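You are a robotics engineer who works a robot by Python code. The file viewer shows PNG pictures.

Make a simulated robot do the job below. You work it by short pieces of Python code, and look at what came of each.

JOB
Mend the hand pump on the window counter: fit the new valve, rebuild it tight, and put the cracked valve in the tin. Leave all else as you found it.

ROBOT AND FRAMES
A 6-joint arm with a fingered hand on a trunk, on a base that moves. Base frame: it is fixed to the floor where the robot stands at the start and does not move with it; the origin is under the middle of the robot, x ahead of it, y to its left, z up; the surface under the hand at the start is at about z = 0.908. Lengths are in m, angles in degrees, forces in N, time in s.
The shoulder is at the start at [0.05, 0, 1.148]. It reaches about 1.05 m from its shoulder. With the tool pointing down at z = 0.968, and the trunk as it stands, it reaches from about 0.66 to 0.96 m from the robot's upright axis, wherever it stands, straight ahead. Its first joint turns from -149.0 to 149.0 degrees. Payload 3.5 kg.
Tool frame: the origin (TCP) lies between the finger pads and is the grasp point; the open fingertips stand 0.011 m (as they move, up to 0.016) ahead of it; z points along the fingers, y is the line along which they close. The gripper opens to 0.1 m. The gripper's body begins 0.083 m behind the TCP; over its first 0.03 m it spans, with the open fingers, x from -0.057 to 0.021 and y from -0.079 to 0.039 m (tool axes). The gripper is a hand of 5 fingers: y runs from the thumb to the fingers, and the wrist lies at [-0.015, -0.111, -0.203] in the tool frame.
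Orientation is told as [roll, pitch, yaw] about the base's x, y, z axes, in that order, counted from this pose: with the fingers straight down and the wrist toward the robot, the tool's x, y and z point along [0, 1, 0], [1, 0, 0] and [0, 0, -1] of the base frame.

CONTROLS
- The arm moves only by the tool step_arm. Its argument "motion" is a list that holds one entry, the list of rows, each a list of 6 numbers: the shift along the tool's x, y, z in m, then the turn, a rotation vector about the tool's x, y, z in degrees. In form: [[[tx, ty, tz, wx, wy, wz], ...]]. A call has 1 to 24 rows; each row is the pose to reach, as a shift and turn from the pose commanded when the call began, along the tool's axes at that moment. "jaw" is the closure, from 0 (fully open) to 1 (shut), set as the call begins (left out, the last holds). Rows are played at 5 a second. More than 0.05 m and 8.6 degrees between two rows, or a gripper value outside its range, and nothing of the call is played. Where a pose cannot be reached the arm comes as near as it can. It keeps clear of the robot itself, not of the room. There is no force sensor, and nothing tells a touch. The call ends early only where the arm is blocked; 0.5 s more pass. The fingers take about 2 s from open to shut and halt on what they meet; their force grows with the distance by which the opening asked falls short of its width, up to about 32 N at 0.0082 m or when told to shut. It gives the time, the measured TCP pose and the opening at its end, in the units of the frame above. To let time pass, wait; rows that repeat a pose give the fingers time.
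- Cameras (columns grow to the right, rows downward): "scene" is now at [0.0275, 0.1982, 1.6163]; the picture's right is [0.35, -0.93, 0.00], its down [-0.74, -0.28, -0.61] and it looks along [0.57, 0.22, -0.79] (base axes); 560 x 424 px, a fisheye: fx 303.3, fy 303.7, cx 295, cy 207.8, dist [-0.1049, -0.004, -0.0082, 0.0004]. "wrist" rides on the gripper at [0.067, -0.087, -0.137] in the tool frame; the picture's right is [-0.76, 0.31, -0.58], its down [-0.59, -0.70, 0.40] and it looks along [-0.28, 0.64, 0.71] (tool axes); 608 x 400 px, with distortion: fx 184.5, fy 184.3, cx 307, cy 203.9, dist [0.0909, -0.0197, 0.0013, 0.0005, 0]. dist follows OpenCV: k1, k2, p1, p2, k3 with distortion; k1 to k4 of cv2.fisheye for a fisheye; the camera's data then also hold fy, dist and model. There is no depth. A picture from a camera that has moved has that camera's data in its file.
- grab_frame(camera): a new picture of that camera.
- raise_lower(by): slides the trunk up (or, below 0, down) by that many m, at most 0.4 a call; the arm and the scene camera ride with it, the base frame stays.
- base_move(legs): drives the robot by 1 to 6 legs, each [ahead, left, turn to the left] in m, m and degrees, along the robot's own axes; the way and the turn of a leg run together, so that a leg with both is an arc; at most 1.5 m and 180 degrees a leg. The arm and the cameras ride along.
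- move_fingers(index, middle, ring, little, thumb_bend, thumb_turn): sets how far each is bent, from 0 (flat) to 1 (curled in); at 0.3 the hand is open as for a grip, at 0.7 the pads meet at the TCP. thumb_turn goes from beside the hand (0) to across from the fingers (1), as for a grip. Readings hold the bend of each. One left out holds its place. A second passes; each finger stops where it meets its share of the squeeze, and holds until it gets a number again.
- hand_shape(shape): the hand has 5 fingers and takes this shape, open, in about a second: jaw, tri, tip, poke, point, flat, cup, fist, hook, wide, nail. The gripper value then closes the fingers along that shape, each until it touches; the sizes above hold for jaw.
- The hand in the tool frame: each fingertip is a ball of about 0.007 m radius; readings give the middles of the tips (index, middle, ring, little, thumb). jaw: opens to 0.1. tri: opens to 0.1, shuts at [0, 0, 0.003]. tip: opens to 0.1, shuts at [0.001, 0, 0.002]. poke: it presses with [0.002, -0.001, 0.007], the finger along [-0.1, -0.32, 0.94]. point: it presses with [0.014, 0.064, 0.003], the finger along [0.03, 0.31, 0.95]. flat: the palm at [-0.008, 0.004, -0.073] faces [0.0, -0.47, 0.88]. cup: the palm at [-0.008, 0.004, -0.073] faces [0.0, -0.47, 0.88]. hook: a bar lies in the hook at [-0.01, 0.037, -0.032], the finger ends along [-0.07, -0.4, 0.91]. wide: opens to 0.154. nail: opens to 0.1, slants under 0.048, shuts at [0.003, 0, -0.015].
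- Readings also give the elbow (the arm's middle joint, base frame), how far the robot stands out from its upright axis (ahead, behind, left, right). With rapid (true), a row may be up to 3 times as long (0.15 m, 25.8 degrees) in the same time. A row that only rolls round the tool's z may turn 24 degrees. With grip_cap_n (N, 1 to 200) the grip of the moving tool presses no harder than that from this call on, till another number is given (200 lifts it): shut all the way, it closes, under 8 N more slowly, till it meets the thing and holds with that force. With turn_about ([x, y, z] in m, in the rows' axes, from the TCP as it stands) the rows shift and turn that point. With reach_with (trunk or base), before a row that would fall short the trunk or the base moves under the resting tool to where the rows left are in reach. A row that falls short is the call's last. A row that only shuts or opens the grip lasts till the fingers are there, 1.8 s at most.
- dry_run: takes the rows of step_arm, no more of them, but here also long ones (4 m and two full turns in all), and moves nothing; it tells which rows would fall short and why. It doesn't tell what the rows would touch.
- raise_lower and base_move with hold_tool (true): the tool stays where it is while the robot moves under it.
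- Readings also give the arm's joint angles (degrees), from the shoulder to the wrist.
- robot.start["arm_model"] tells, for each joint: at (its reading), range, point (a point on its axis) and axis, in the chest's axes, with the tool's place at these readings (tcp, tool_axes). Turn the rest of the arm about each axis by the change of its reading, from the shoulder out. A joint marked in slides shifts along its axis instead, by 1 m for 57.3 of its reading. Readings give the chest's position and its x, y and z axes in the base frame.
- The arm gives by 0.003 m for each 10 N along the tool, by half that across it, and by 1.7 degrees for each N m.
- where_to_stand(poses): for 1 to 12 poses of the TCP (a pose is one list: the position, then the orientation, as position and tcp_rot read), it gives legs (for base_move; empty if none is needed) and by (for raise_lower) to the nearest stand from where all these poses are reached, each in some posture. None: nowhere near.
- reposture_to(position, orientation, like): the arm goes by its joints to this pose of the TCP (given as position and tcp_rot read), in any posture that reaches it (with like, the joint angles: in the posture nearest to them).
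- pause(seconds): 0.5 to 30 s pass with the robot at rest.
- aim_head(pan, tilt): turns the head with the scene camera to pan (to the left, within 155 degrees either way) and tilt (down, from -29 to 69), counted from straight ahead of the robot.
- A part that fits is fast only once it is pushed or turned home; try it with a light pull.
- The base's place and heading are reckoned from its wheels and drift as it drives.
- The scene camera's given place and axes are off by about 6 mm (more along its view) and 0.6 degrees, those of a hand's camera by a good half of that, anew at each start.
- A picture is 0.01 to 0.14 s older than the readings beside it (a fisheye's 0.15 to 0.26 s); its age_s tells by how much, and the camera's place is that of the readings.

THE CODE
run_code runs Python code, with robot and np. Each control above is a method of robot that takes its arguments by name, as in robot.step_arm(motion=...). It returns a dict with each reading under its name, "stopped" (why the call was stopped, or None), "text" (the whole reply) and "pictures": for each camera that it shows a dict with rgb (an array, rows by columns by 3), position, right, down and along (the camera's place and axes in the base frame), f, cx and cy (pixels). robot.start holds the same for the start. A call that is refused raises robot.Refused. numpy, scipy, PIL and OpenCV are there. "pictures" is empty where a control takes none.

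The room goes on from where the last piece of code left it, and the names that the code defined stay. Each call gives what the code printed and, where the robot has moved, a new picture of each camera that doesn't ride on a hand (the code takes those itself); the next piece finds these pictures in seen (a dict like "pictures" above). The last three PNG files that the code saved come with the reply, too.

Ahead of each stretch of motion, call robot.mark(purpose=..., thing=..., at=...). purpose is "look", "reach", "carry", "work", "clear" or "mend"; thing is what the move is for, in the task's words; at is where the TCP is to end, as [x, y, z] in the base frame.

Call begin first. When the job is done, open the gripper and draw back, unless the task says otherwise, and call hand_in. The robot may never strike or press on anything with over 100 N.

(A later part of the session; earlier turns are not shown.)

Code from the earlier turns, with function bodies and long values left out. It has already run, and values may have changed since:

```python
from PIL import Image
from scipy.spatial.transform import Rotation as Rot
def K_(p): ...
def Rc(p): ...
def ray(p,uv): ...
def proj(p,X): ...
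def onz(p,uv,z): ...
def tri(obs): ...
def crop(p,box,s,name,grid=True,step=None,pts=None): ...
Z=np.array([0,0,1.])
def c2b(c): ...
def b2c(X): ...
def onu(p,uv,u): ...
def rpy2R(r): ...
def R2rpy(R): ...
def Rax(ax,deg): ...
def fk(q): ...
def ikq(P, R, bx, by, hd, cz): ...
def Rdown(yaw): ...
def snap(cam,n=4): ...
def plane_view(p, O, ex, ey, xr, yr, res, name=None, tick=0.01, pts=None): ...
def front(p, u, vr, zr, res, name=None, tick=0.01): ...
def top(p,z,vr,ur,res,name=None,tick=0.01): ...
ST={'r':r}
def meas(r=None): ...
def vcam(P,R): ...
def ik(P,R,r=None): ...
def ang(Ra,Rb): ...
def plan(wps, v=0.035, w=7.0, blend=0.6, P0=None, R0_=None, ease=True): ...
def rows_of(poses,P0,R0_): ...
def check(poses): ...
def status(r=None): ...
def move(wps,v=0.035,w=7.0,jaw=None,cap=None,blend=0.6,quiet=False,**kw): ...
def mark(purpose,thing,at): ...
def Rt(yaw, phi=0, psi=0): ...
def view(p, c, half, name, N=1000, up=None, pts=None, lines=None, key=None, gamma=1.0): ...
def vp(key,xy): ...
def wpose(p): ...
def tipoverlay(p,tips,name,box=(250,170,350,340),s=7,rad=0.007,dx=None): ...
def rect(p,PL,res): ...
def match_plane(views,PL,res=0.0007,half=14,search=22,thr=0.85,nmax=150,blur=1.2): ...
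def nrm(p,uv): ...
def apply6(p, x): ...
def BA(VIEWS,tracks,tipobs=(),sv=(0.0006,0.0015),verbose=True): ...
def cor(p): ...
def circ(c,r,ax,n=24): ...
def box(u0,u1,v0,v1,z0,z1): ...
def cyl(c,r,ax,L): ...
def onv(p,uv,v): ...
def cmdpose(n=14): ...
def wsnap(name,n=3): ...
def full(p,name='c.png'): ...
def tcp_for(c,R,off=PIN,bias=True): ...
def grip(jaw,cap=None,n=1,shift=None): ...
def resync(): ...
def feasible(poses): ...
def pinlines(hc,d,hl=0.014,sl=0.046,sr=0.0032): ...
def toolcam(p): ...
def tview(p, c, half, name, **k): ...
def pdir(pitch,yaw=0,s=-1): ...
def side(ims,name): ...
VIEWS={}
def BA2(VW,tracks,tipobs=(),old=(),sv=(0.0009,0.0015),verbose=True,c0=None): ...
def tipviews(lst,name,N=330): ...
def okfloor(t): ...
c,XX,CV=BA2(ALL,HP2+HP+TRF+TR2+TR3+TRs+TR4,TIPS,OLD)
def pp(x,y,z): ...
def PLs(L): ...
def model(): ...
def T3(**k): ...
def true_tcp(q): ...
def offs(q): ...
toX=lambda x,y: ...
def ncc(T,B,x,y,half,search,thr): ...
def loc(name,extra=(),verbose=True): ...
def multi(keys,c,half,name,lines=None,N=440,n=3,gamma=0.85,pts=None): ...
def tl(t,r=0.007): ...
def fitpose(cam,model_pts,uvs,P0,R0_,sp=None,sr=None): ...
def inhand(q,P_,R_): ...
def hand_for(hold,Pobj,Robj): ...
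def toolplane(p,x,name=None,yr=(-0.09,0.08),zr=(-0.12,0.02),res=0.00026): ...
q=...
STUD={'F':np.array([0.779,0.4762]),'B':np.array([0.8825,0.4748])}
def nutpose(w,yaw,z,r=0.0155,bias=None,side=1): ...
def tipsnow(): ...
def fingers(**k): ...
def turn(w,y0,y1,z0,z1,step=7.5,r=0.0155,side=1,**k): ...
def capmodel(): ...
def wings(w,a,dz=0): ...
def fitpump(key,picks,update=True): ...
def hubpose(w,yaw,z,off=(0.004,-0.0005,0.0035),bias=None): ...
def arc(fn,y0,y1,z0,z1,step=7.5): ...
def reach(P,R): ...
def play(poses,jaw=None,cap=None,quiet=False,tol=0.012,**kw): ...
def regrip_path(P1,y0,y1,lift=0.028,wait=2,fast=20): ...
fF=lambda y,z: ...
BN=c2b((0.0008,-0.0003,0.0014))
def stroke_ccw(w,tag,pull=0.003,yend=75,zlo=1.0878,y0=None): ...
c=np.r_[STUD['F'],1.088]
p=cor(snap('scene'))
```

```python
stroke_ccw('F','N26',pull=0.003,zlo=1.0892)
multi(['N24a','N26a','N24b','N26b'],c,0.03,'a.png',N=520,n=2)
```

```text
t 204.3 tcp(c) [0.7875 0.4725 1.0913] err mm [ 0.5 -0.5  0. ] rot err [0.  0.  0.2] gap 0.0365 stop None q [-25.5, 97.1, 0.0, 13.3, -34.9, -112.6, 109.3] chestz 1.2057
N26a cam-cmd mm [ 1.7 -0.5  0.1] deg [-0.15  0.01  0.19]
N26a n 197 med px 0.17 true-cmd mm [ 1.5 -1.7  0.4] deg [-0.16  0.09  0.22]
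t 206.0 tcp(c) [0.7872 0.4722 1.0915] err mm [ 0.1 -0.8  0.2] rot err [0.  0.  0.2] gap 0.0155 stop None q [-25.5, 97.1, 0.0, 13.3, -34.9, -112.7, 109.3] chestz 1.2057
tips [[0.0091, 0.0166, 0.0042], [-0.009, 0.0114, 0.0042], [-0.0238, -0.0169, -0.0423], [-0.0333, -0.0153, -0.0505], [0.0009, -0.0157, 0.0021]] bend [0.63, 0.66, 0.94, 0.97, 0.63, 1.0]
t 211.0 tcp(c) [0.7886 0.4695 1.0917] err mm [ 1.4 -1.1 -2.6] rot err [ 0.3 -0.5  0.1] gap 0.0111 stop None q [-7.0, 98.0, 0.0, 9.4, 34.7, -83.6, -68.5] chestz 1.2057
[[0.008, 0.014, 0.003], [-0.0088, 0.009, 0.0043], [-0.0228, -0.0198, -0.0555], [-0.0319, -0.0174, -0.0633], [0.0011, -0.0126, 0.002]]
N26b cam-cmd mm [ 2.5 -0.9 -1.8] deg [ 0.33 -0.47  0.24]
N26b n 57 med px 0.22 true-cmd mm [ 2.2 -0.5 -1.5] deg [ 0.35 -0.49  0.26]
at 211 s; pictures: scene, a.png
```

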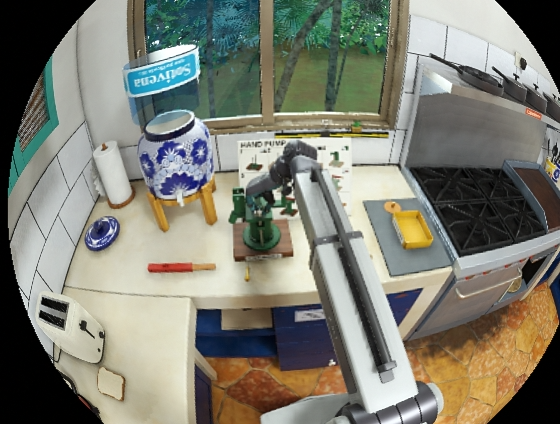

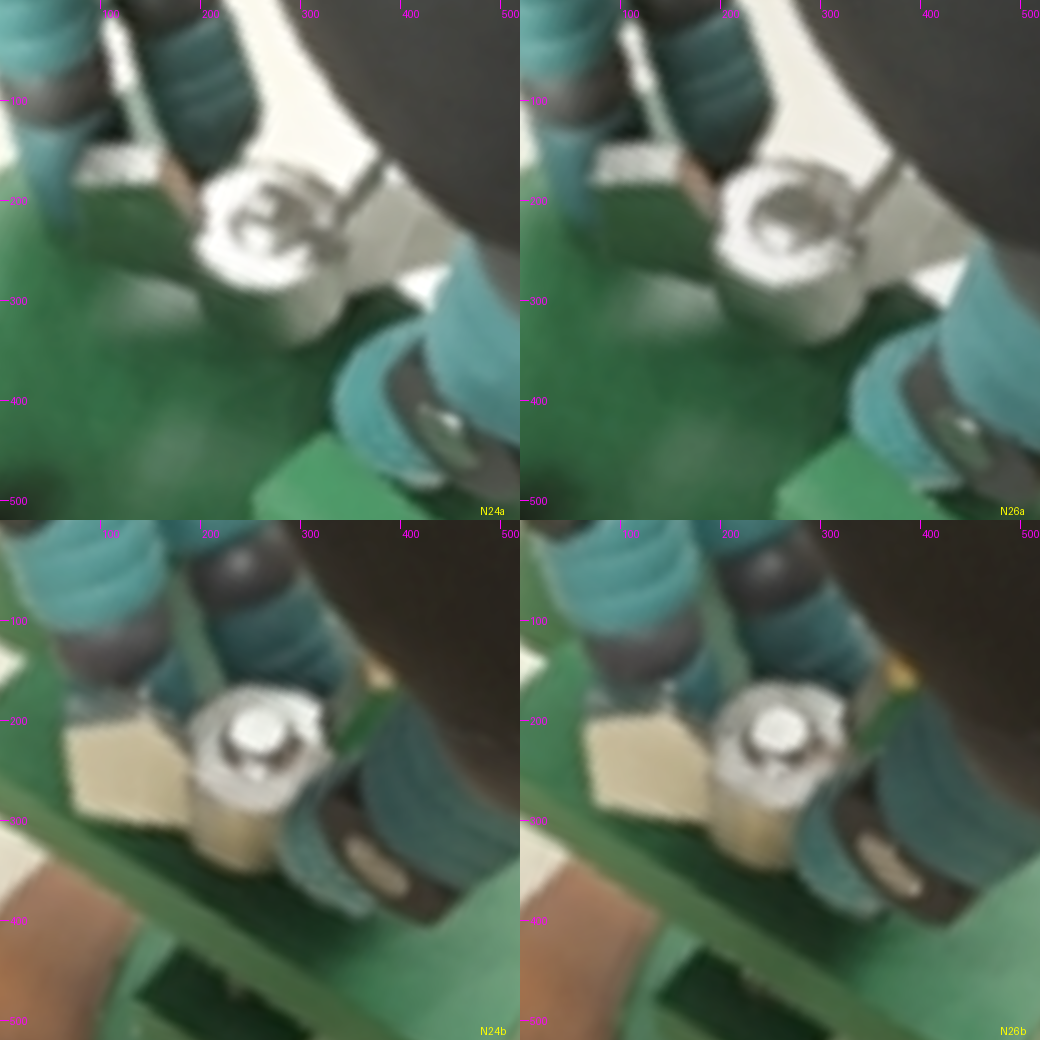

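```python
stroke_ccw('F','N27',pull=0.003,zlo=1.0898)
multi(['N26a','N27a','N26b','N27b'],c,0.03,'a.png',N=520,n=2)
```

```text
t 215.9 tcp(c) [0.7887 0.4732 1.0922] err mm [1.6 0.2 0.3] rot err [ 0.1  0.2 -0.1] gap 0.0358 stop None q [-25.5, 97.2, 0.0, 13.4, -34.8, -112.9, 109.2] chestz 1.2057
N27a cam-cmd mm [ 1.5 -1.   0.3] deg [-0.05  0.13  0.26]
N27a n 201 med px 0.18 true-cmd mm [ 1.  -1.7  1.9] deg [-0.12  0.23  0.21]
t 217.4 tcp(c) [0.7885 0.4733 1.0921] err mm [1.4 0.2 0.2] rot err [0.1 0.2 0. ] gap 0.0165 stop None q [-25.5, 97.2, 0.0, 13.4, -34.8, -112.9, 109.2] chestz 1.2057
tips [[0.0076, 0.0173, 0.0033], [-0.0074, 0.0131, 0.0027], [-0.0231, -0.0171, -0.0426], [-0.033, -0.0155, -0.0492], [-0.0002, -0.0143, 0.0022]] bend [0.62, 0.66, 0.94, 0.96, 0.64, 1.0]
t 222.4 tcp(c) [0.7883 0.4704 1.0941] err mm [ 1.2 -0.2 -0.8] rot err [ 0.1 -0.2 -0.2] gap 0.0109 stop None q [-7.1, 98.1, 0.0, 9.4, 34.5, -83.7, -68.1] chestz 1.2057
[[0.0078, 0.014, 0.0038], [-0.0093, 0.0099, 0.003], [-0.0234, -0.0197, -0.0551], [-0.032, -0.0181, -0.0632], [0.0007, -0.0127, 0.002]]
N27b cam-cmd mm [ 0.6  0.2 -0.6] deg [ 0.33 -0.3  -0.05]
N27b n 57 med px 0.26 true-cmd mm [ 1.7 -0.6 -0.8] deg [ 0.26 -0.34 -0.04]
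at 222 s; pictures: scene, a.png
```

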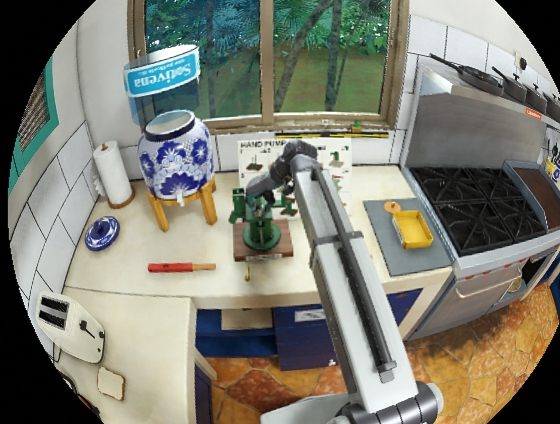

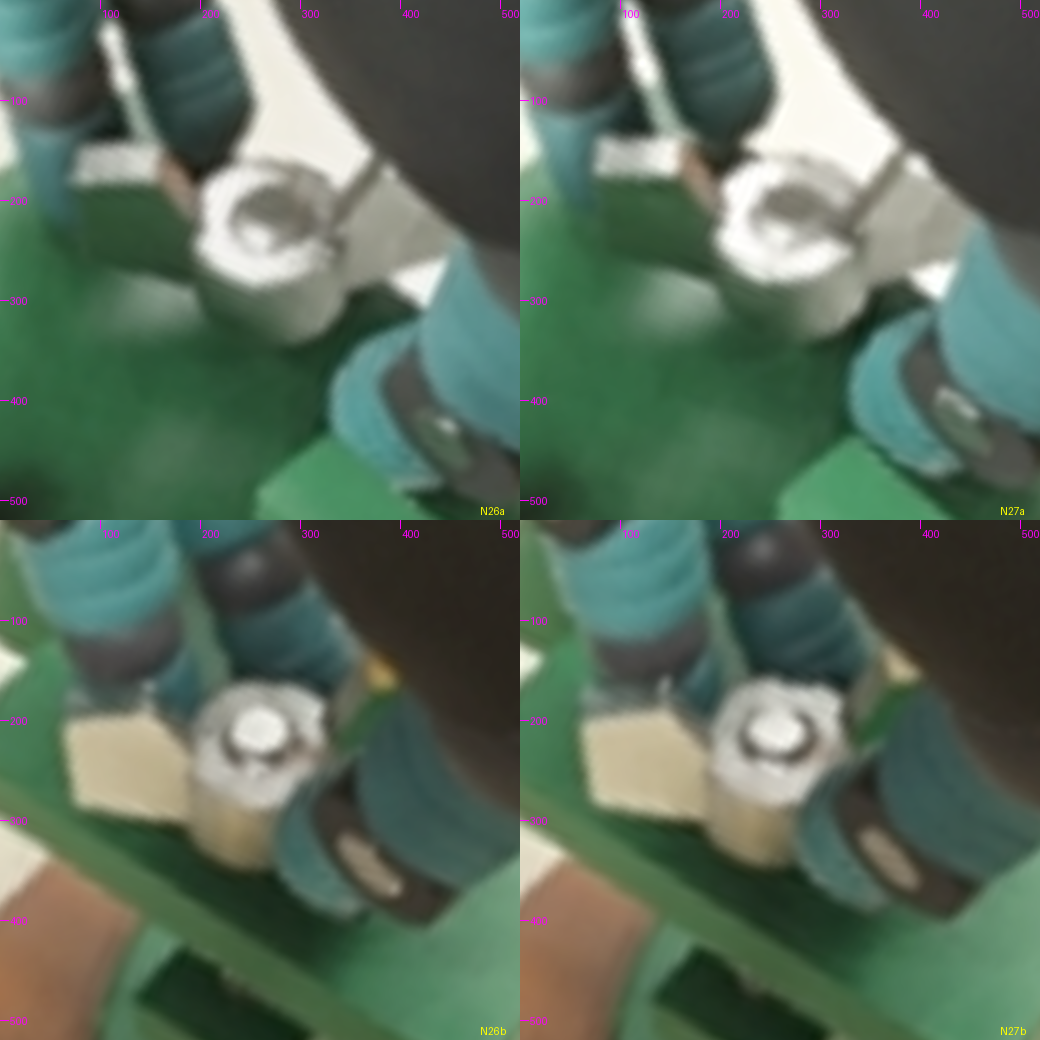

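```python
def Rx(t): return Rot.from_rotvec([np.radians(t),0,0]).as_matrix()
def Ry(t): return Rot.from_rotvec([0,np.radians(t),0]).as_matrix()
def Rz(t): return Rot.from_rotvec([0,0,np.radians(t)]).as_matrix()
TIP=np.array([0.02,0.100,-0.022])
for w in 'FB':
  for yaw in (0,30,45,60,75):
    for th in (35,45,55):
        R=Rt(yaw)@Rx(th);P=c2b((*STUD[w],1.10))-R@TIP
        print(w,yaw,th,np.round(ik(P,R),0),reach(P,R)[:40])
print(robot.start['arm_model'])
```

```text
F 0 35 [ -15.  105.    0.    8.   -0. -103.   14.] ok
F 0 45 [ -14.  105.    0.   11.    2. -113.   14.] ok
F 0 55 [ -13.  104.    0.   13.    4. -121.   14.] row 1 (row 1: joint 5 at its end (1 is a
F 30 35 [ -12.  105.    0.    9.    1. -103.  -19.] ok
F 30 45 [ -13.  104.    0.   12.   -3. -112.  -19.] ok
F 30 55 [ -14.  104.    0.   14.   -6. -121.  -19.] row 1 (row 1: joint 5 at its end (1 is a
F 45 35 [ -11.  104.    0.   10.    1. -103.  -35.] ok
F 45 45 [ -13.  104.    0.   12.   -5. -111.  -34.] ok
F 45 55 [ -15.  103.    0.   15.  -10. -119.  -34.] row 1 (row 1: joint 5 at its end (1 is a
F 60 35 [ -10.  104.    0.   11.    2. -103.  -50.] row 1 (row 1: the arm would meet the rob
F 60 45 [ -13.  104.    0.   13.   -6. -109.  -49.] row 1 (row 1: the arm would meet the rob
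F 60 55 [ -16.  103.    0.   15.  -14. -116.  -50.] row 1 (row 1: the arm would meet the rob
F 75 35 [ -10.  104.    0.   12.    2. -103.  -66.] row 1 (row 1: the arm would meet the rob
F 75 45 [ -13.  104.    0.   13.   -7. -107.  -64.] row 1 (row 1: the arm would meet the rob
F 75 55 [ -17.  103.    0.   15.  -17. -112.  -64.] row 1 (row 1: the arm would meet the rob
B 0 35 [ -13.  103.    0.   14.   -0. -101.   12.] ok
B 0 45 [ -12.  103.    0.   16.    2. -111.   12.] ok
B 0 55 [ -12.  102.    0.   19.    4. -120.   12.] row 1 (row 1: joint 5 at its end (1 is a
B 30 35 [ -10.  103.    0.   15.    1. -101.  -20.] ok
B 30 45 [ -12.  103.    0.   17.   -3. -110.  -20.] ok
B 30 55 [ -13.  102.    0.   20.   -6. -119.  -20.] row 1 (row 1: joint 3, 5 at its end (1 i
B 45 35 [  -9.  103.    0.   16.    1. -101.  -36.] ok
B 45 45 [ -12.  102.    0.   18.   -5. -109.  -35.] ok
B 45 55 [ -13.  102.    0.   20.  -11. -117.  -36.] row 1 (row 1: joint 3, 5 at its end (1 i
B 60 35 [  -9.  102.    0.   17.    2. -101.  -51.] row 1 (row 1: the arm would meet the rob
B 60 45 [ -12.  102.    0.   19.   -6. -107.  -51.] row 1 (row 1: the arm would meet the rob
B 60 55 [ -14.  102.    0.   20.  -14. -114.  -51.] row 1 (row 1: the arm would meet the rob
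B 75 35 [  -9.  102.    0.   18.    2. -101.  -66.] row 1 (row 1: the arm would meet the rob
B 75 45 [ -12.  102.    0.   19.   -7. -106.  -65.] row 1 (row 1: the arm would meet the rob
B 75 55 [ -15.  102.    0.   20.  -17. -110.  -65.] row 1 (row 1: the arm would meet the rob
{'at': [18.8, 102.92, 0.0, 8.93, 12.08, -67.86, -19.82], 'range': [[-147.0, 147.0], [38.0, 138.0], [0.0, 0.0], [0.0, 19.0], [-164.0, 164.0], [-115.0, 115.0], [-172.0, 172.0]], 'point': [[0.0505, -0.0002, -0.1297], [0.0506, -0.0003, 0.0003], [0.3828, -0.1134, 0.0806], [0.5452, -0.1686, 0.1198], [0.5452, -0.1686, 0.1198], [0.6375, -0.2, 0.1421], [0.6766, -0.2, 0.0902]], 'axis': [[-0.0005, 0.0002, -1.0], [-0.3222, -0.9467, -0.0001], [0.0, 0.0, 0.0], [0.9228, -0.3141, 0.223], [0.9228, -0.3141, 0.223], [-0.2709, -0.9407, -0.204], [0.6014, 0.0001, -0.7989]], 'slides': [False, False, False, True, False, False, False], 'tcp': [0.7486, -0.185, -0.0609], 'tool_axes': [[0.0001, 1.0, 0.0001], [1.0, -0.0001, -0.0005], [-0.0005, 0.0001, -1.0]]}
at 222 s; pictures: scene
```

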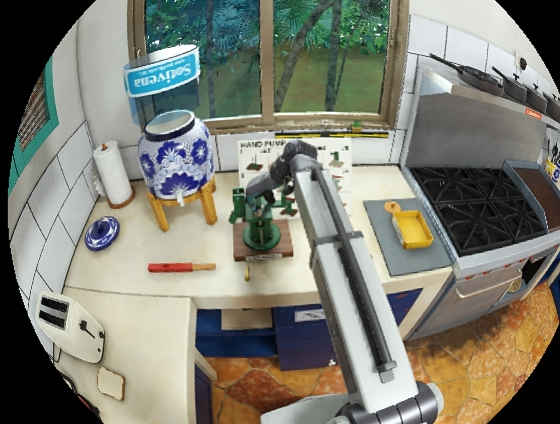

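```python
RS=Rt(38)@Rx(38)
def stirpose(w,beta,z,rho=0.0185,tip=None,bias=None):
    b=np.radians(beta);X=np.array([STUD[w][0]-rho*np.sin(b),STUD[w][1]+rho*np.cos(b),z])
    return c2b(X)-RS@(TIP if tip is None else tip)-(BN if bias is None else bias),RS
TIP=np.array([0.019,0.094,-0.017])
Ph,_=stirpose('F',138,1.128)
P0,R0=ST['P'].copy(),ST['R'].copy()
mark('reach','front wing nut, to spin it with one finger',Ph)
ps=[(P0,R0)]*2+plan([(P0+Z*0.028,Rt(68),0.016),(Ph,RS)],v=0.03,w=7)
print(check(ps))
play(ps,jaw=0.6)
fingers(index=0.08,middle=1.0,thumb_bend=0.5)
print(tipsnow())
q=wsnap('S1');q=loc('S1')
Image.fromarray(q['rgb']).resize((1216,800),Image.BICUBIC).save('a.png')
p=cor(snap('scene'));view(p,np.array([0.78,0.45,1.12]),0.13,'b.png',N=800,key='s')
```

```text
rows 34; pan -12..-7 lift 98..107 slide 9.4..17.2 r4 -1..37 pitch -128..-84 r6 -136..-28
Traceback (most recent call last):
  File "code104", line 12, in <module>
    play(ps,jaw=0.6)
    ~~~~^^^^^^^^^^^^
  File "code87", line 7, in play
    if 'every row is in reach' not in o: raise RuntimeError('dry run (from row %d): '%i+o['text'][:300]+' | '+check(poses))
                                         ^^^^^^^^^^^^^^^^^^^^^^^^^^^^^^^^^^^^^^^^^^^^^^^^^^^^^^^^^^^^^^^^^^^^^^^^^^^^^^^^^^
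RuntimeError: dry run (from row 0): would fall short: row 4, 5, 6, 7, 8, 9, 10, 11, 12, 13, 14, 15, 16, 17, 18, 19, 20 (row 4: the arm would meet the robot's body; short by 0.002 m and 5.0 degrees; no clear posture reaches the last pose from here; it does with the tool turned by [12.0, -8.0, 2.0] degrees about the base axes; with reac | rows 34; pan -12..-7 lift 98..107 slide 9.4..17.2 r4 -1..37 pitch -128..-84 r6 -136..-28
at 222 s; pictures: scene
```

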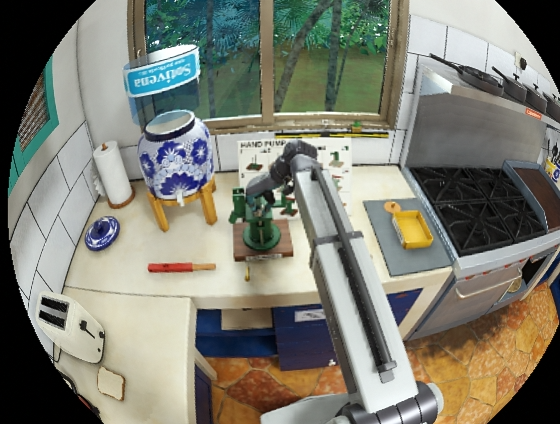

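```python
import types
used=set()
for k,f_ in list(globals().items()):
    if isinstance(f_,types.FunctionType):
        def names(co):
            s=set(co.co_names)
            for c_ in co.co_consts:
                if isinstance(c_,types.CodeType): s|=names(c_)
            return s
        used|={n for n in names(f_.__code__) if n in globals() and not isinstance(globals()[n],(types.FunctionType,types.ModuleType))}
print(sorted(used))
```

```text
['AM', 'AX6', 'BIAS', 'BN', 'CAL', 'CAMP', 'CAMR', 'CARD', 'CV', 'FEAT', 'FV', 'HUB', 'LOG', 'PM', 'PP', 'R0', 'RES', 'RS', 'Rot', 'ST', 'STUD', 'Slerp', 'T', 'TH', 'TIP', 'U', 'V', 'VIEWS', 'VV', 'W1', 'WR', 'Z', 'robot', 'x']
at 222 s; pictures: none, as the robot has not moved
```

```python
R0=np.array([[0,1,0],[1,0,0],[0,0,-1.]]).T
print(ang(Rt(75),ST['R']))
RS=Rt(38)@Rx(38)
Ph,_=stirpose('F',138,1.128)
Pa,Ra=ST['P'].copy(),ST['R'].copy()
mark('reach','front wing nut, to spin it with one finger',Ph)
ps=[(Pa,Ra)]*2+plan([(Pa+Z*0.028,Rt(64),0.016),(Ph,RS)],v=0.03,w=7)
print(check(ps))
play(ps,jaw=0.6)
fingers(index=0.08,middle=1.0,thumb_bend=0.5)
print(tipsnow())
q=wsnap('S1');q=loc('S1')
Image.fromarray(q['rgb']).resize((1216,800),Image.BICUBIC).save('a.png')
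p=cor(snap('scene'));view(p,np.array([0.78,0.45,1.12]),0.13,'b.png',N=800,key='s')
```

```text
0.0
rows 12; pan -11..-7 lift 98..107 slide 8.6..10.2 r4 -1..34 pitch -108..-81 r6 -68..-28
t 226.5 tcp(c) [0.721  0.3917 1.1699] err mm [ 1.1  0.7 -1.2] rot err [ 0.1 -0.3 -0.2] gap 0.0379 stop None q [-11.2, 107.0, 0.0, 10.3, -0.4, -107.7, -27.4] chestz 1.2057
t 227.7 gap 0.0678 tips [[0.0077, 0.0483, 0.0019], [-0.0114, 0.0034, -0.0033], [-0.024, -0.0168, -0.0405], [-0.0344, -0.0147, -0.0481], [-0.0007, -0.033, 0.0033]] bend [0.36, 0.74, 0.94, 0.95, 0.51, 1.0] None
[[ 0.0079  0.0495  0.002 ]
 [-0.0112  0.0038 -0.0029]
 [-0.0241 -0.016  -0.0407]
 [-0.0338 -0.0148 -0.048 ]
 [-0.0009 -0.0329  0.003 ]]
S1 cam-cmd mm [ 2.5  1.6 -1.2] deg [ 0.14 -0.12 -0.13]
S1 n 179 med px 0.16 true-cmd mm [ 2.4  0.8 -0.9] deg [ 0.09 -0.11 -0.2 ]
at 228 s; pictures: scene, a.png, b.png
```

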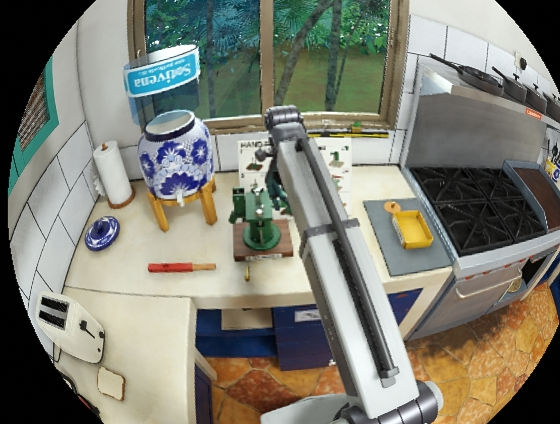

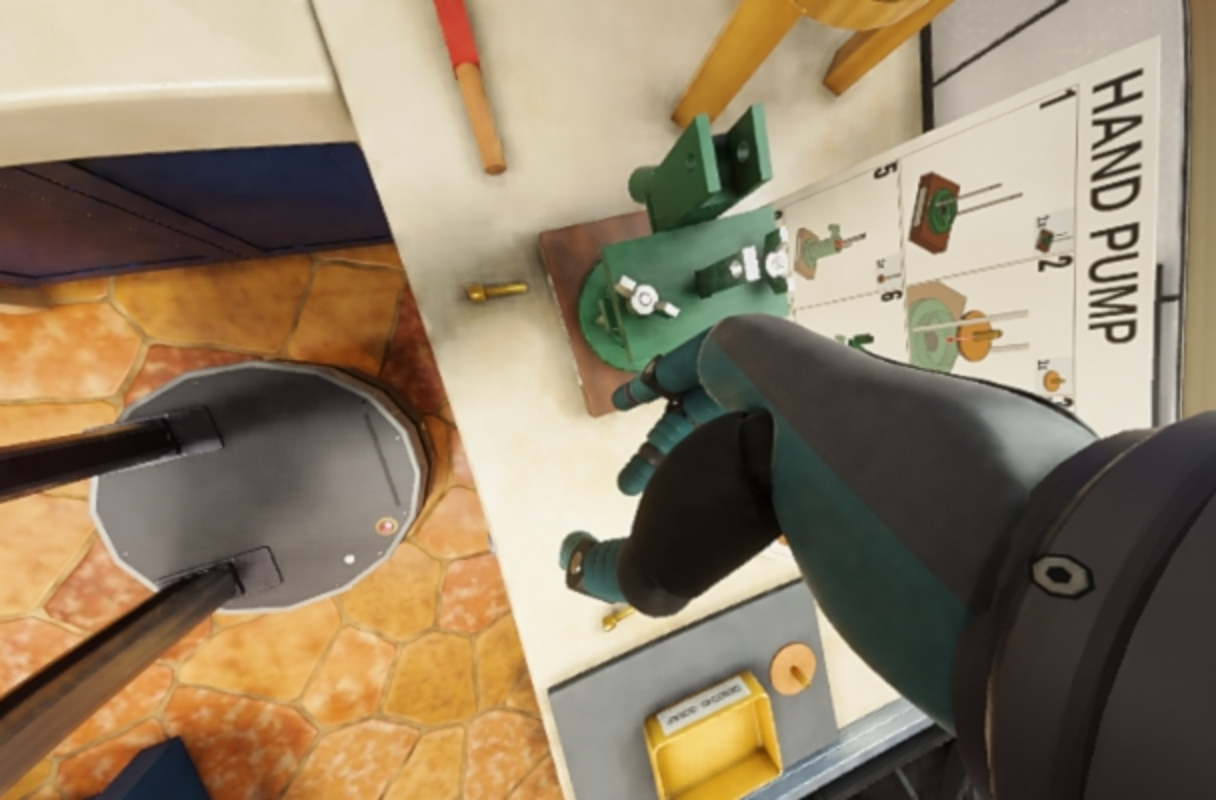

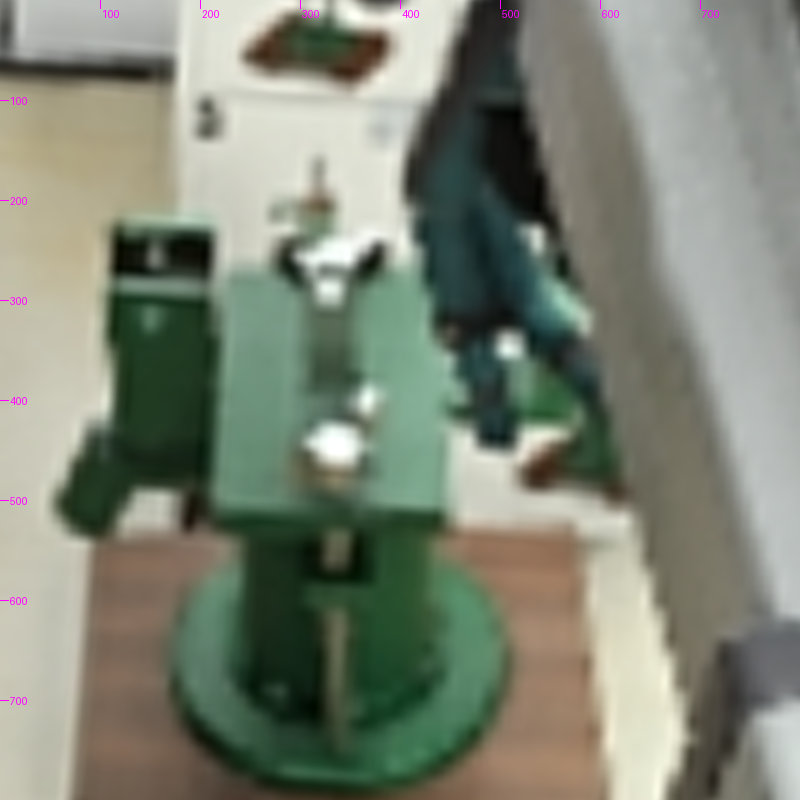

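```python
r=robot.pause(seconds=1.5);ST['r']=r;print(r['clock'],r['bend'],r['fingertips']);print(tipsnow())
q=wsnap('S2');q=loc('S2')
Image.fromarray(q['rgb']).resize((1216,800),Image.BICUBIC).save('a.png')
```

```text
229.2 [0.25, 0.9, 0.94, 0.95, 0.41, 1.0] [[0.009, 0.0624, -0.003], [-0.0098, -0.0207, -0.0263], [-0.024, -0.0168, -0.0405], [-0.0344, -0.0147, -0.0481], [-0.0009, -0.0364, 0.0033]]
[[ 0.0089  0.0635 -0.0026]
 [-0.0102 -0.0209 -0.0255]
 [-0.0241 -0.016  -0.0407]
 [-0.0338 -0.0148 -0.048 ]
 [-0.0012 -0.0359  0.0028]]
S2 cam-cmd mm [ 2.5  1.6 -1.2] deg [ 0.14 -0.12 -0.13]
S2 n 180 med px 0.16 true-cmd mm [ 2.4  0.9 -0.8] deg [ 0.11 -0.1  -0.22]
at 229 s; pictures: scene, a.png
```

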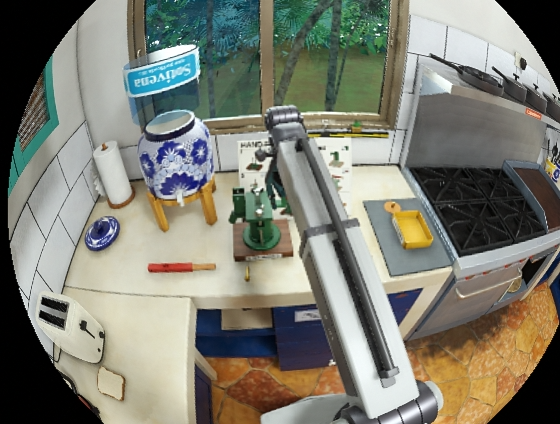

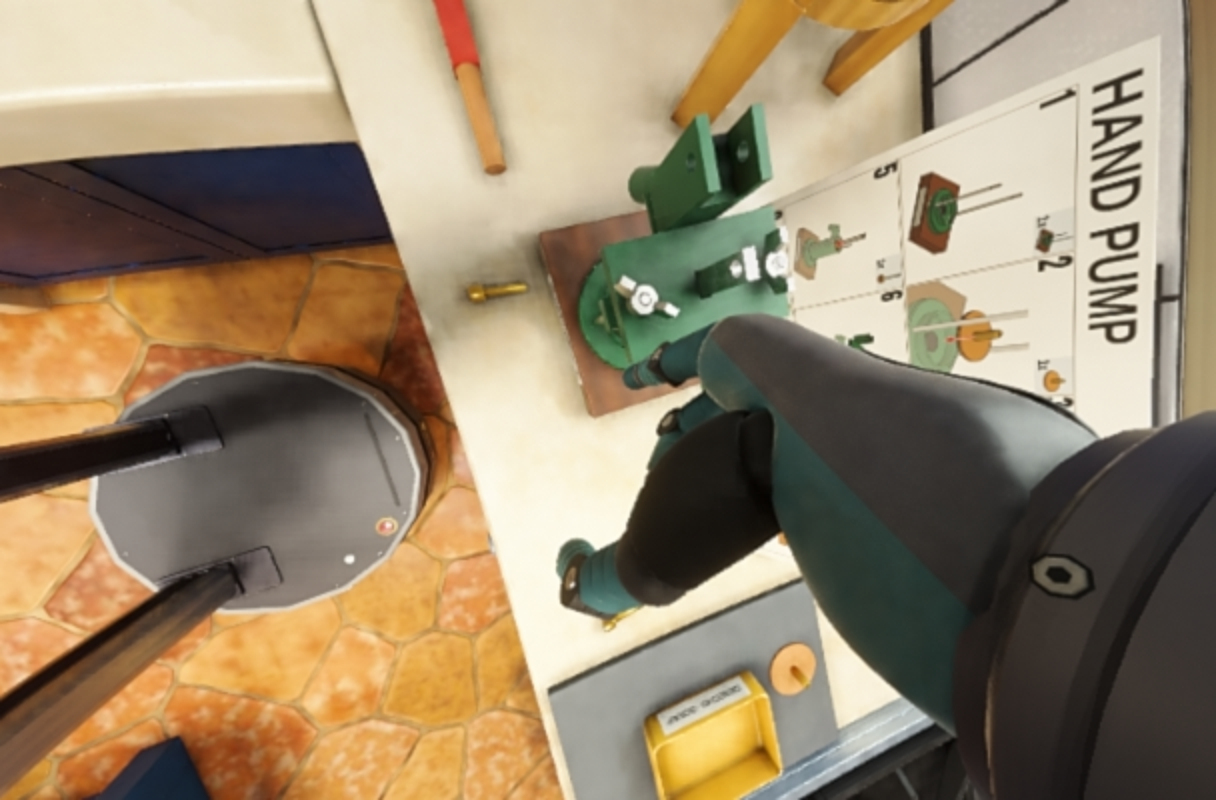

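```python
r=play([(ST['P']-Z*0.0012*k,ST['R']) for k in range(1,6)],cap=200);print(r['bend'],r['fingertips']);print(tipsnow())
q=wsnap('S3');q=loc('S3')
Image.fromarray(q['rgb']).resize((1216,800),Image.BICUBIC).save('a.png')
```

```text
t 230.6 tcp(c) [0.7197 0.3912 1.1647] err mm [-0.2  0.1 -0.4] rot err [-0.  -0.1 -0.2] gap 0.1044 stop None q [-11.2, 106.5, 0.0, 10.2, -0.4, -107.3, -27.5] chestz 1.2057
[0.07, 1.0, 0.94, 0.95, 0.45, 1.0] [[0.0104, 0.0838, -0.0188], [-0.0097, -0.0185, -0.0446], [-0.024, -0.0168, -0.0405], [-0.0344, -0.0147, -0.0481], [-0.0004, -0.0323, 0.0026]]
[[ 0.0099  0.0847 -0.0178]
 [-0.0105 -0.0188 -0.0449]
 [-0.0241 -0.016  -0.0407]
 [-0.0338 -0.0148 -0.048 ]
 [-0.0009 -0.0329  0.003 ]]
S3 cam-cmd mm [ 2.3  1.8 -0.9] deg [ 0.2  -0.21 -0.22]
S3 n 182 med px 0.15 true-cmd mm [ 1.   0.6 -0.6] deg [ 0.07 -0.13 -0.26]
at 231 s; pictures: scene, a.png
```

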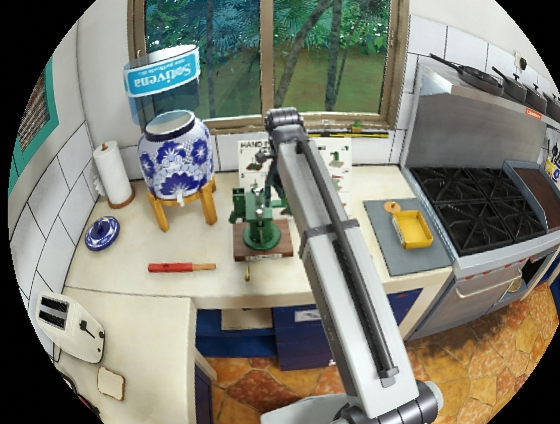

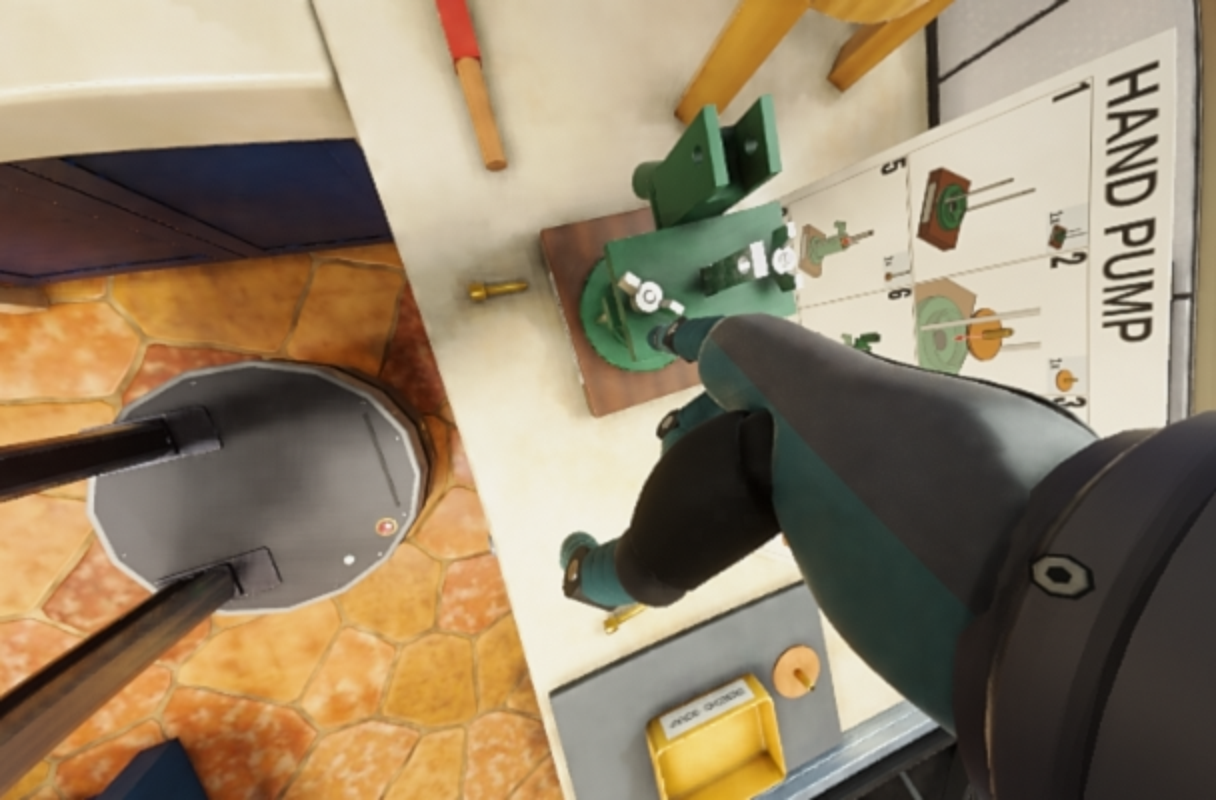

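```python
TIP=tipsnow()[0];print(TIP)
def tipworld(key,t=None):
    P,R=true_tcp(CV[key]);return b2c(P+R@(TIP if t is None else t))
def ball(key,X,r=0.007):
    d=X-b2c(CV[key]['position']);return circ(X,r,d)
X=tipworld('S3');print(X, b2c(CV['S3']['position']))
view(CV['S3'],np.r_[STUD['F']-[0,0.008],1.10],0.04,'a.png',N=900,key='S3',lines=[ball('S3',X)]+wings('F',48,0.003))
multi(['S1','S3','N27a','N27b'],np.r_[STUD['F'],1.094],0.025,'b.png',N=500,n=2,pts=[np.r_[STUD['F'],1.094]])
```

```text
[ 0.0099  0.0847 -0.0178]
[0.7764 0.4471 1.1266] [0.6952 0.4534 1.325 ]
at 231 s; pictures: scene, a.png, b.png
```

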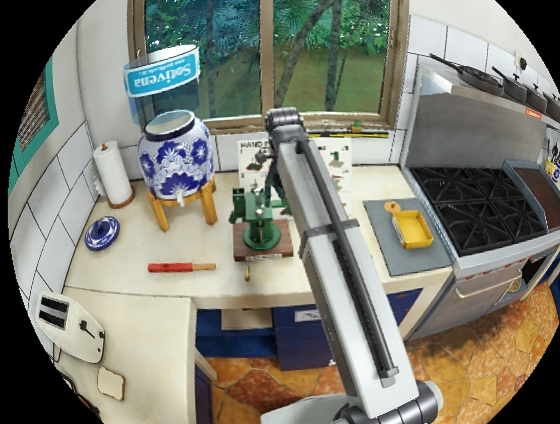

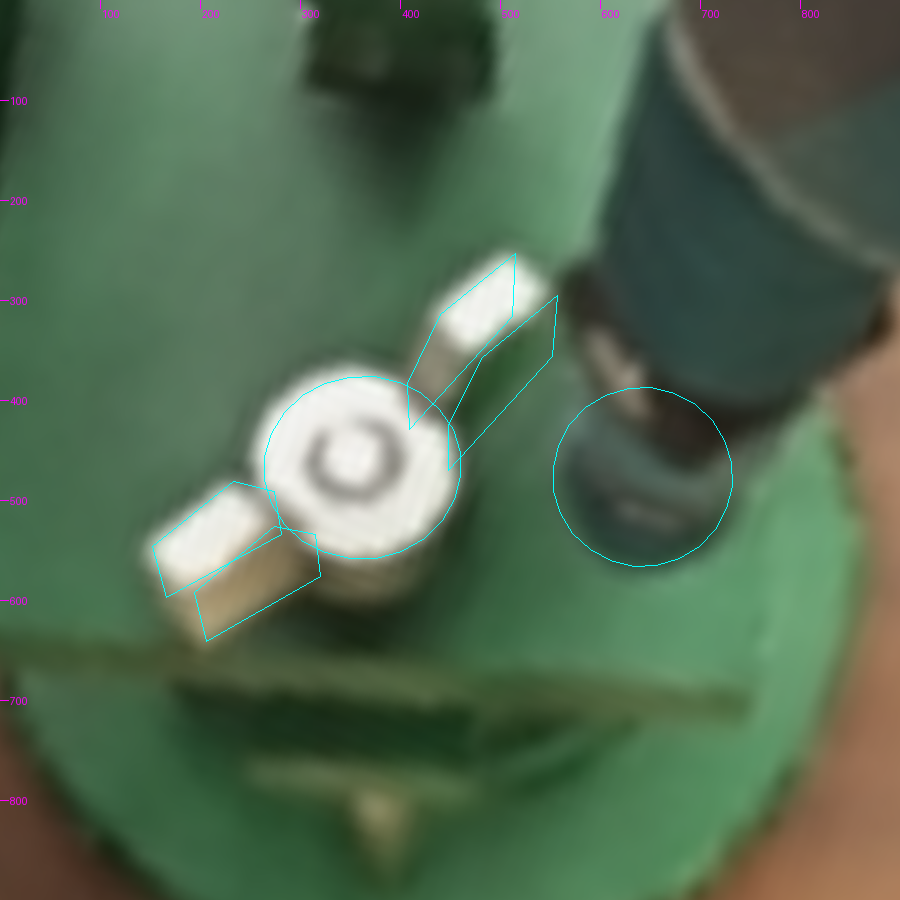

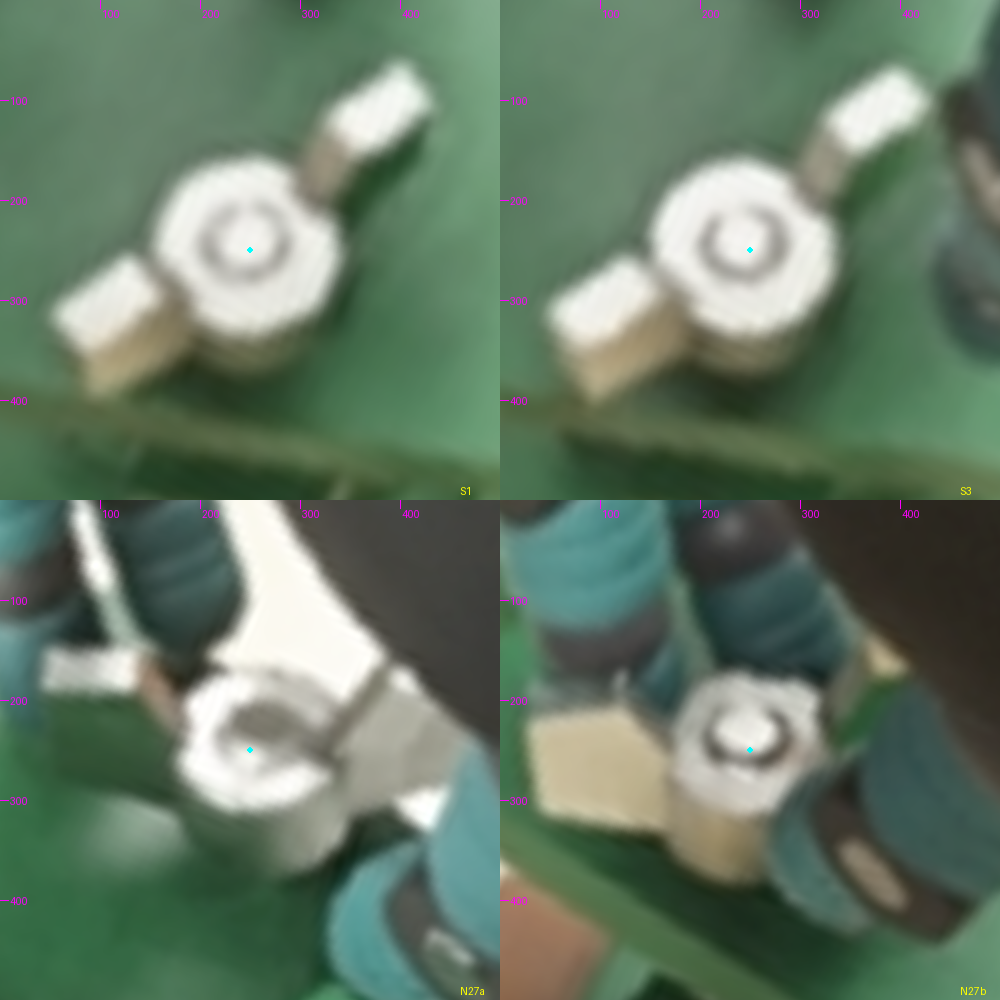

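```python
STUD['F']=np.array([0.7881,0.4720])
BS=c2b((0.001,0.0003,-0.0003))
def stir(w,b0,b1,z0,z1,n=14,rho=0.0195,rho0=0.0185):
    N_=int(np.ceil(abs(b1-b0)/360*n));out=[]
    t=np.linspace(0,1,N_+2);e=np.interp(t,[0,1/(N_+1),1-1/(N_+1),1],[0,.5/N_,1-.5/N_,1])[1:]
    for i,a in enumerate(e):
        out.append(stirpose(w,b0+(b1-b0)*a,z0+(z1-z0)*a,rho0 if i in(0,len(e)-1) else rho,bias=BS))
    return out
P1,_=stirpose('F',138,1.099,bias=BS);P2,_=stirpose('F',138,1.116,bias=BS)
mark('reach','front wing nut',P1)
ps=plan([(P2,RS),(P1,RS)],v=0.008)
play(ps,quiet=True)
wsnap('S4');loc('S4')
mark('work','spin the front wing nut off with one finger',P1)
play(stir('F',138,498,1.099,1.100));print(ST['r']['fingertips'][0],ST['r']['bend'])
wsnap('S5');loc('S5')
ims=[view(CV[k],np.r_[STUD['F'],1.097],0.035,None,N=520,key=k,lines=[ball(k,tipworld(k))]) for k in ('S4','S5')];side(ims,'a.png')
print(tipworld('S4'),tipworld('S5'))
```

```text
S4 cam-cmd mm [ 2.5 -0.1  0.3] deg [ 0.2  -0.14 -0.15]
S4 n 153 med px 0.18 true-cmd mm [ 0.8 -0.8  0.2] deg [ 0.15 -0.11 -0.13]
t 235.8 tcp(c) [0.7189 0.4031 1.137 ] err mm [-0.7  0.7 -1.4] rot err [0.2 0.  0.3] gap 0.1044 stop None q [-12.2, 104.3, 0.0, 9.8, -0.1, -105.2, -26.9] chestz 1.2057
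[0.0109, 0.0838, -0.0179] [0.08, 1.0, 0.94, 0.95, 0.45, 1.0]
S5 cam-cmd mm [0.4 1.  0.9] deg [0.32 0.08 0.5 ]
S5 n 140 med px 0.18 true-cmd mm [-1.   0.4  0.1] deg [0.34 0.14 0.46]
[0.7757 0.4571 1.0998] [0.7732 0.459  1.1006]
at 236 s; pictures: scene, a.png
```

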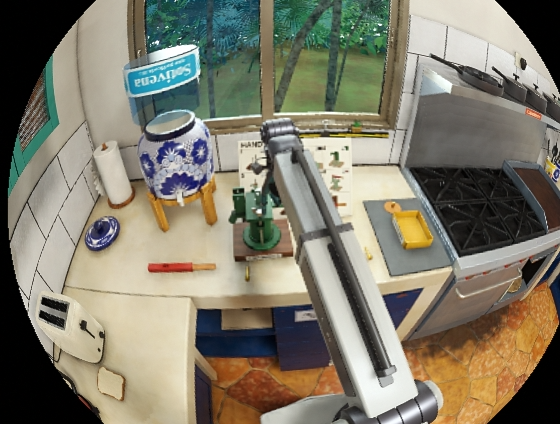

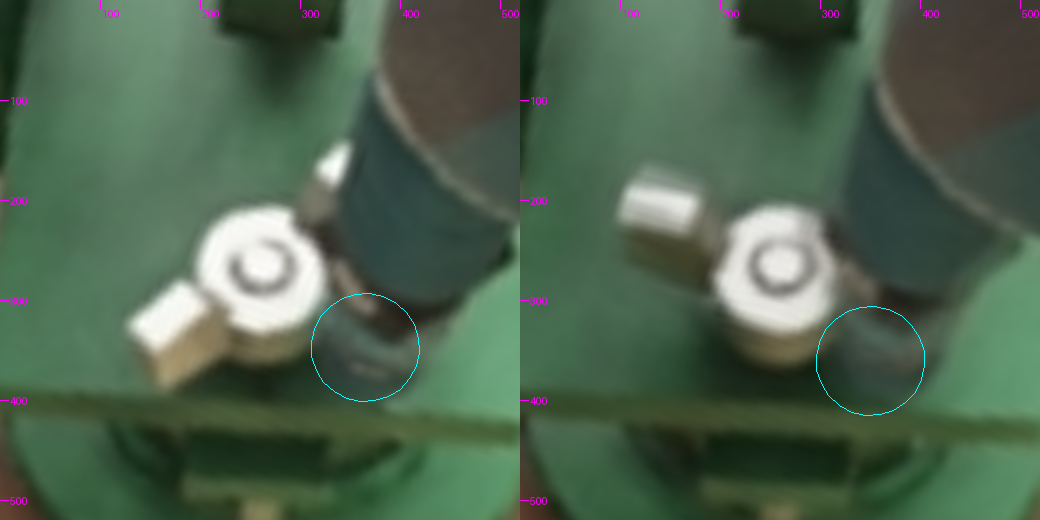

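```python
wsnap('S5');loc('S5')
play(stir('F',138,138+720,1.100,1.102,n=11.5,rho=0.020));print(ST['r']['fingertips'][0],ST['r']['bend'])
snap('wrist',1);wsnap('S6');loc('S6')
ims=[view(CV[k],np.r_[STUD['F'],1.097],0.03,None,N=520,key=k,pts=[np.r_[STUD['F'],1.096]]) for k in ('S5','S6')];side(ims,'a.png')
print(tipworld('S5'),tipworld('S6'))
```

```text
S5 cam-cmd mm [0.4 1.  0.9] deg [0.32 0.08 0.5 ]
S5 n 140 med px 0.19 true-cmd mm [-0.9  0.3  0. ] deg [0.33 0.16 0.48]
t 241.4 tcp(c) [0.7192 0.4011 1.1401] err mm [-0.4 -1.2 -0.3] rot err [ 0.2 -0.1 -0.2] gap 0.1042 stop None q [-12.1, 104.5, 0.0, 9.9, -0.2, -105.3, -26.7] chestz 1.2057
[0.0109, 0.0837, -0.0169] [0.08, 1.0, 0.94, 0.95, 0.45, 1.0]
S6 cam-cmd mm [ 2.2 -0.2 -0.5] deg [ 0.36 -0.03  0.02]
S6 n 159 med px 0.18 true-cmd mm [ 1.9 -1.3 -0.1] deg [ 0.3  -0.06  0.02]
[0.7732 0.4589 1.1005] [0.7767 0.4569 1.1026]
at 241 s; pictures: scene, a.png
```

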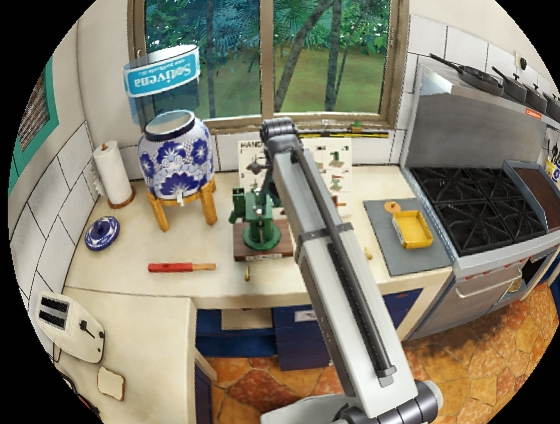

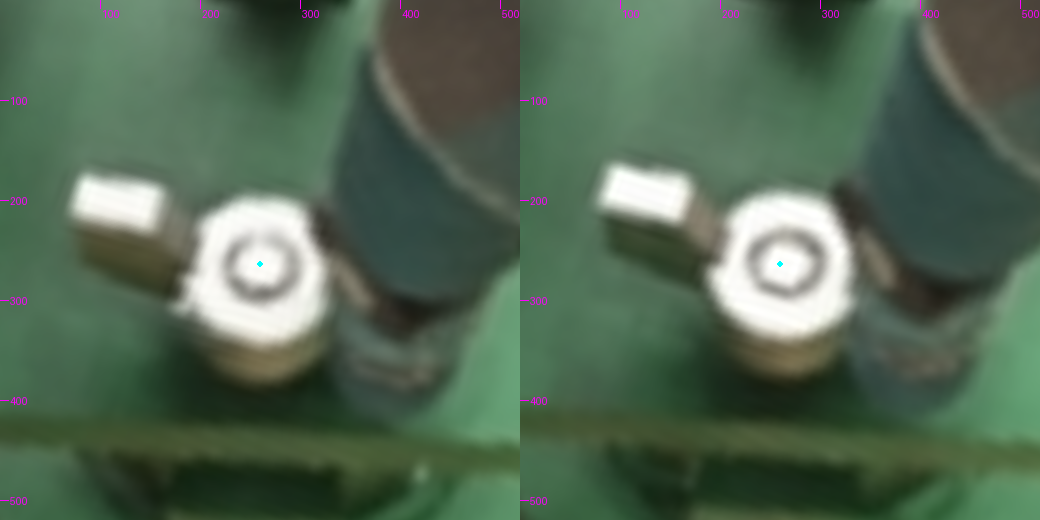

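```python
wsnap('S6',8);loc('S6')
ims=[]
for k in ('S2','S4','S5','S6'):
    im=view(CV[k],np.r_[STUD['F'],1.096],0.016,None,N=520,key=k,gamma=1.6,lines=[circ(np.r_[STUD['F'],1.096],0.009,(0,0,1)),circ(np.r_[STUD['F'],1.096],0.004,(0,0,1))]);ims.append(im)
o=Image.new('RGB',(1040,1040))
for i,im in enumerate(ims): o.paste(im,(520*(i%2),520*(i//2)))
o.save('a.png')
p=cor(snap('scene',8));view(p,np.r_[STUD['F'],1.09],0.04,'b.png',N=700,key='s',lines=wings('F',172,0.004))
```

```text
S6 cam-cmd mm [ 2.2 -0.2 -0.5] deg [ 0.36 -0.03  0.02]
S6 n 159 med px 0.18 true-cmd mm [ 1.9 -1.3 -0.1] deg [ 0.3  -0.06  0.02]
at 241 s; pictures: a.png, b.png
```

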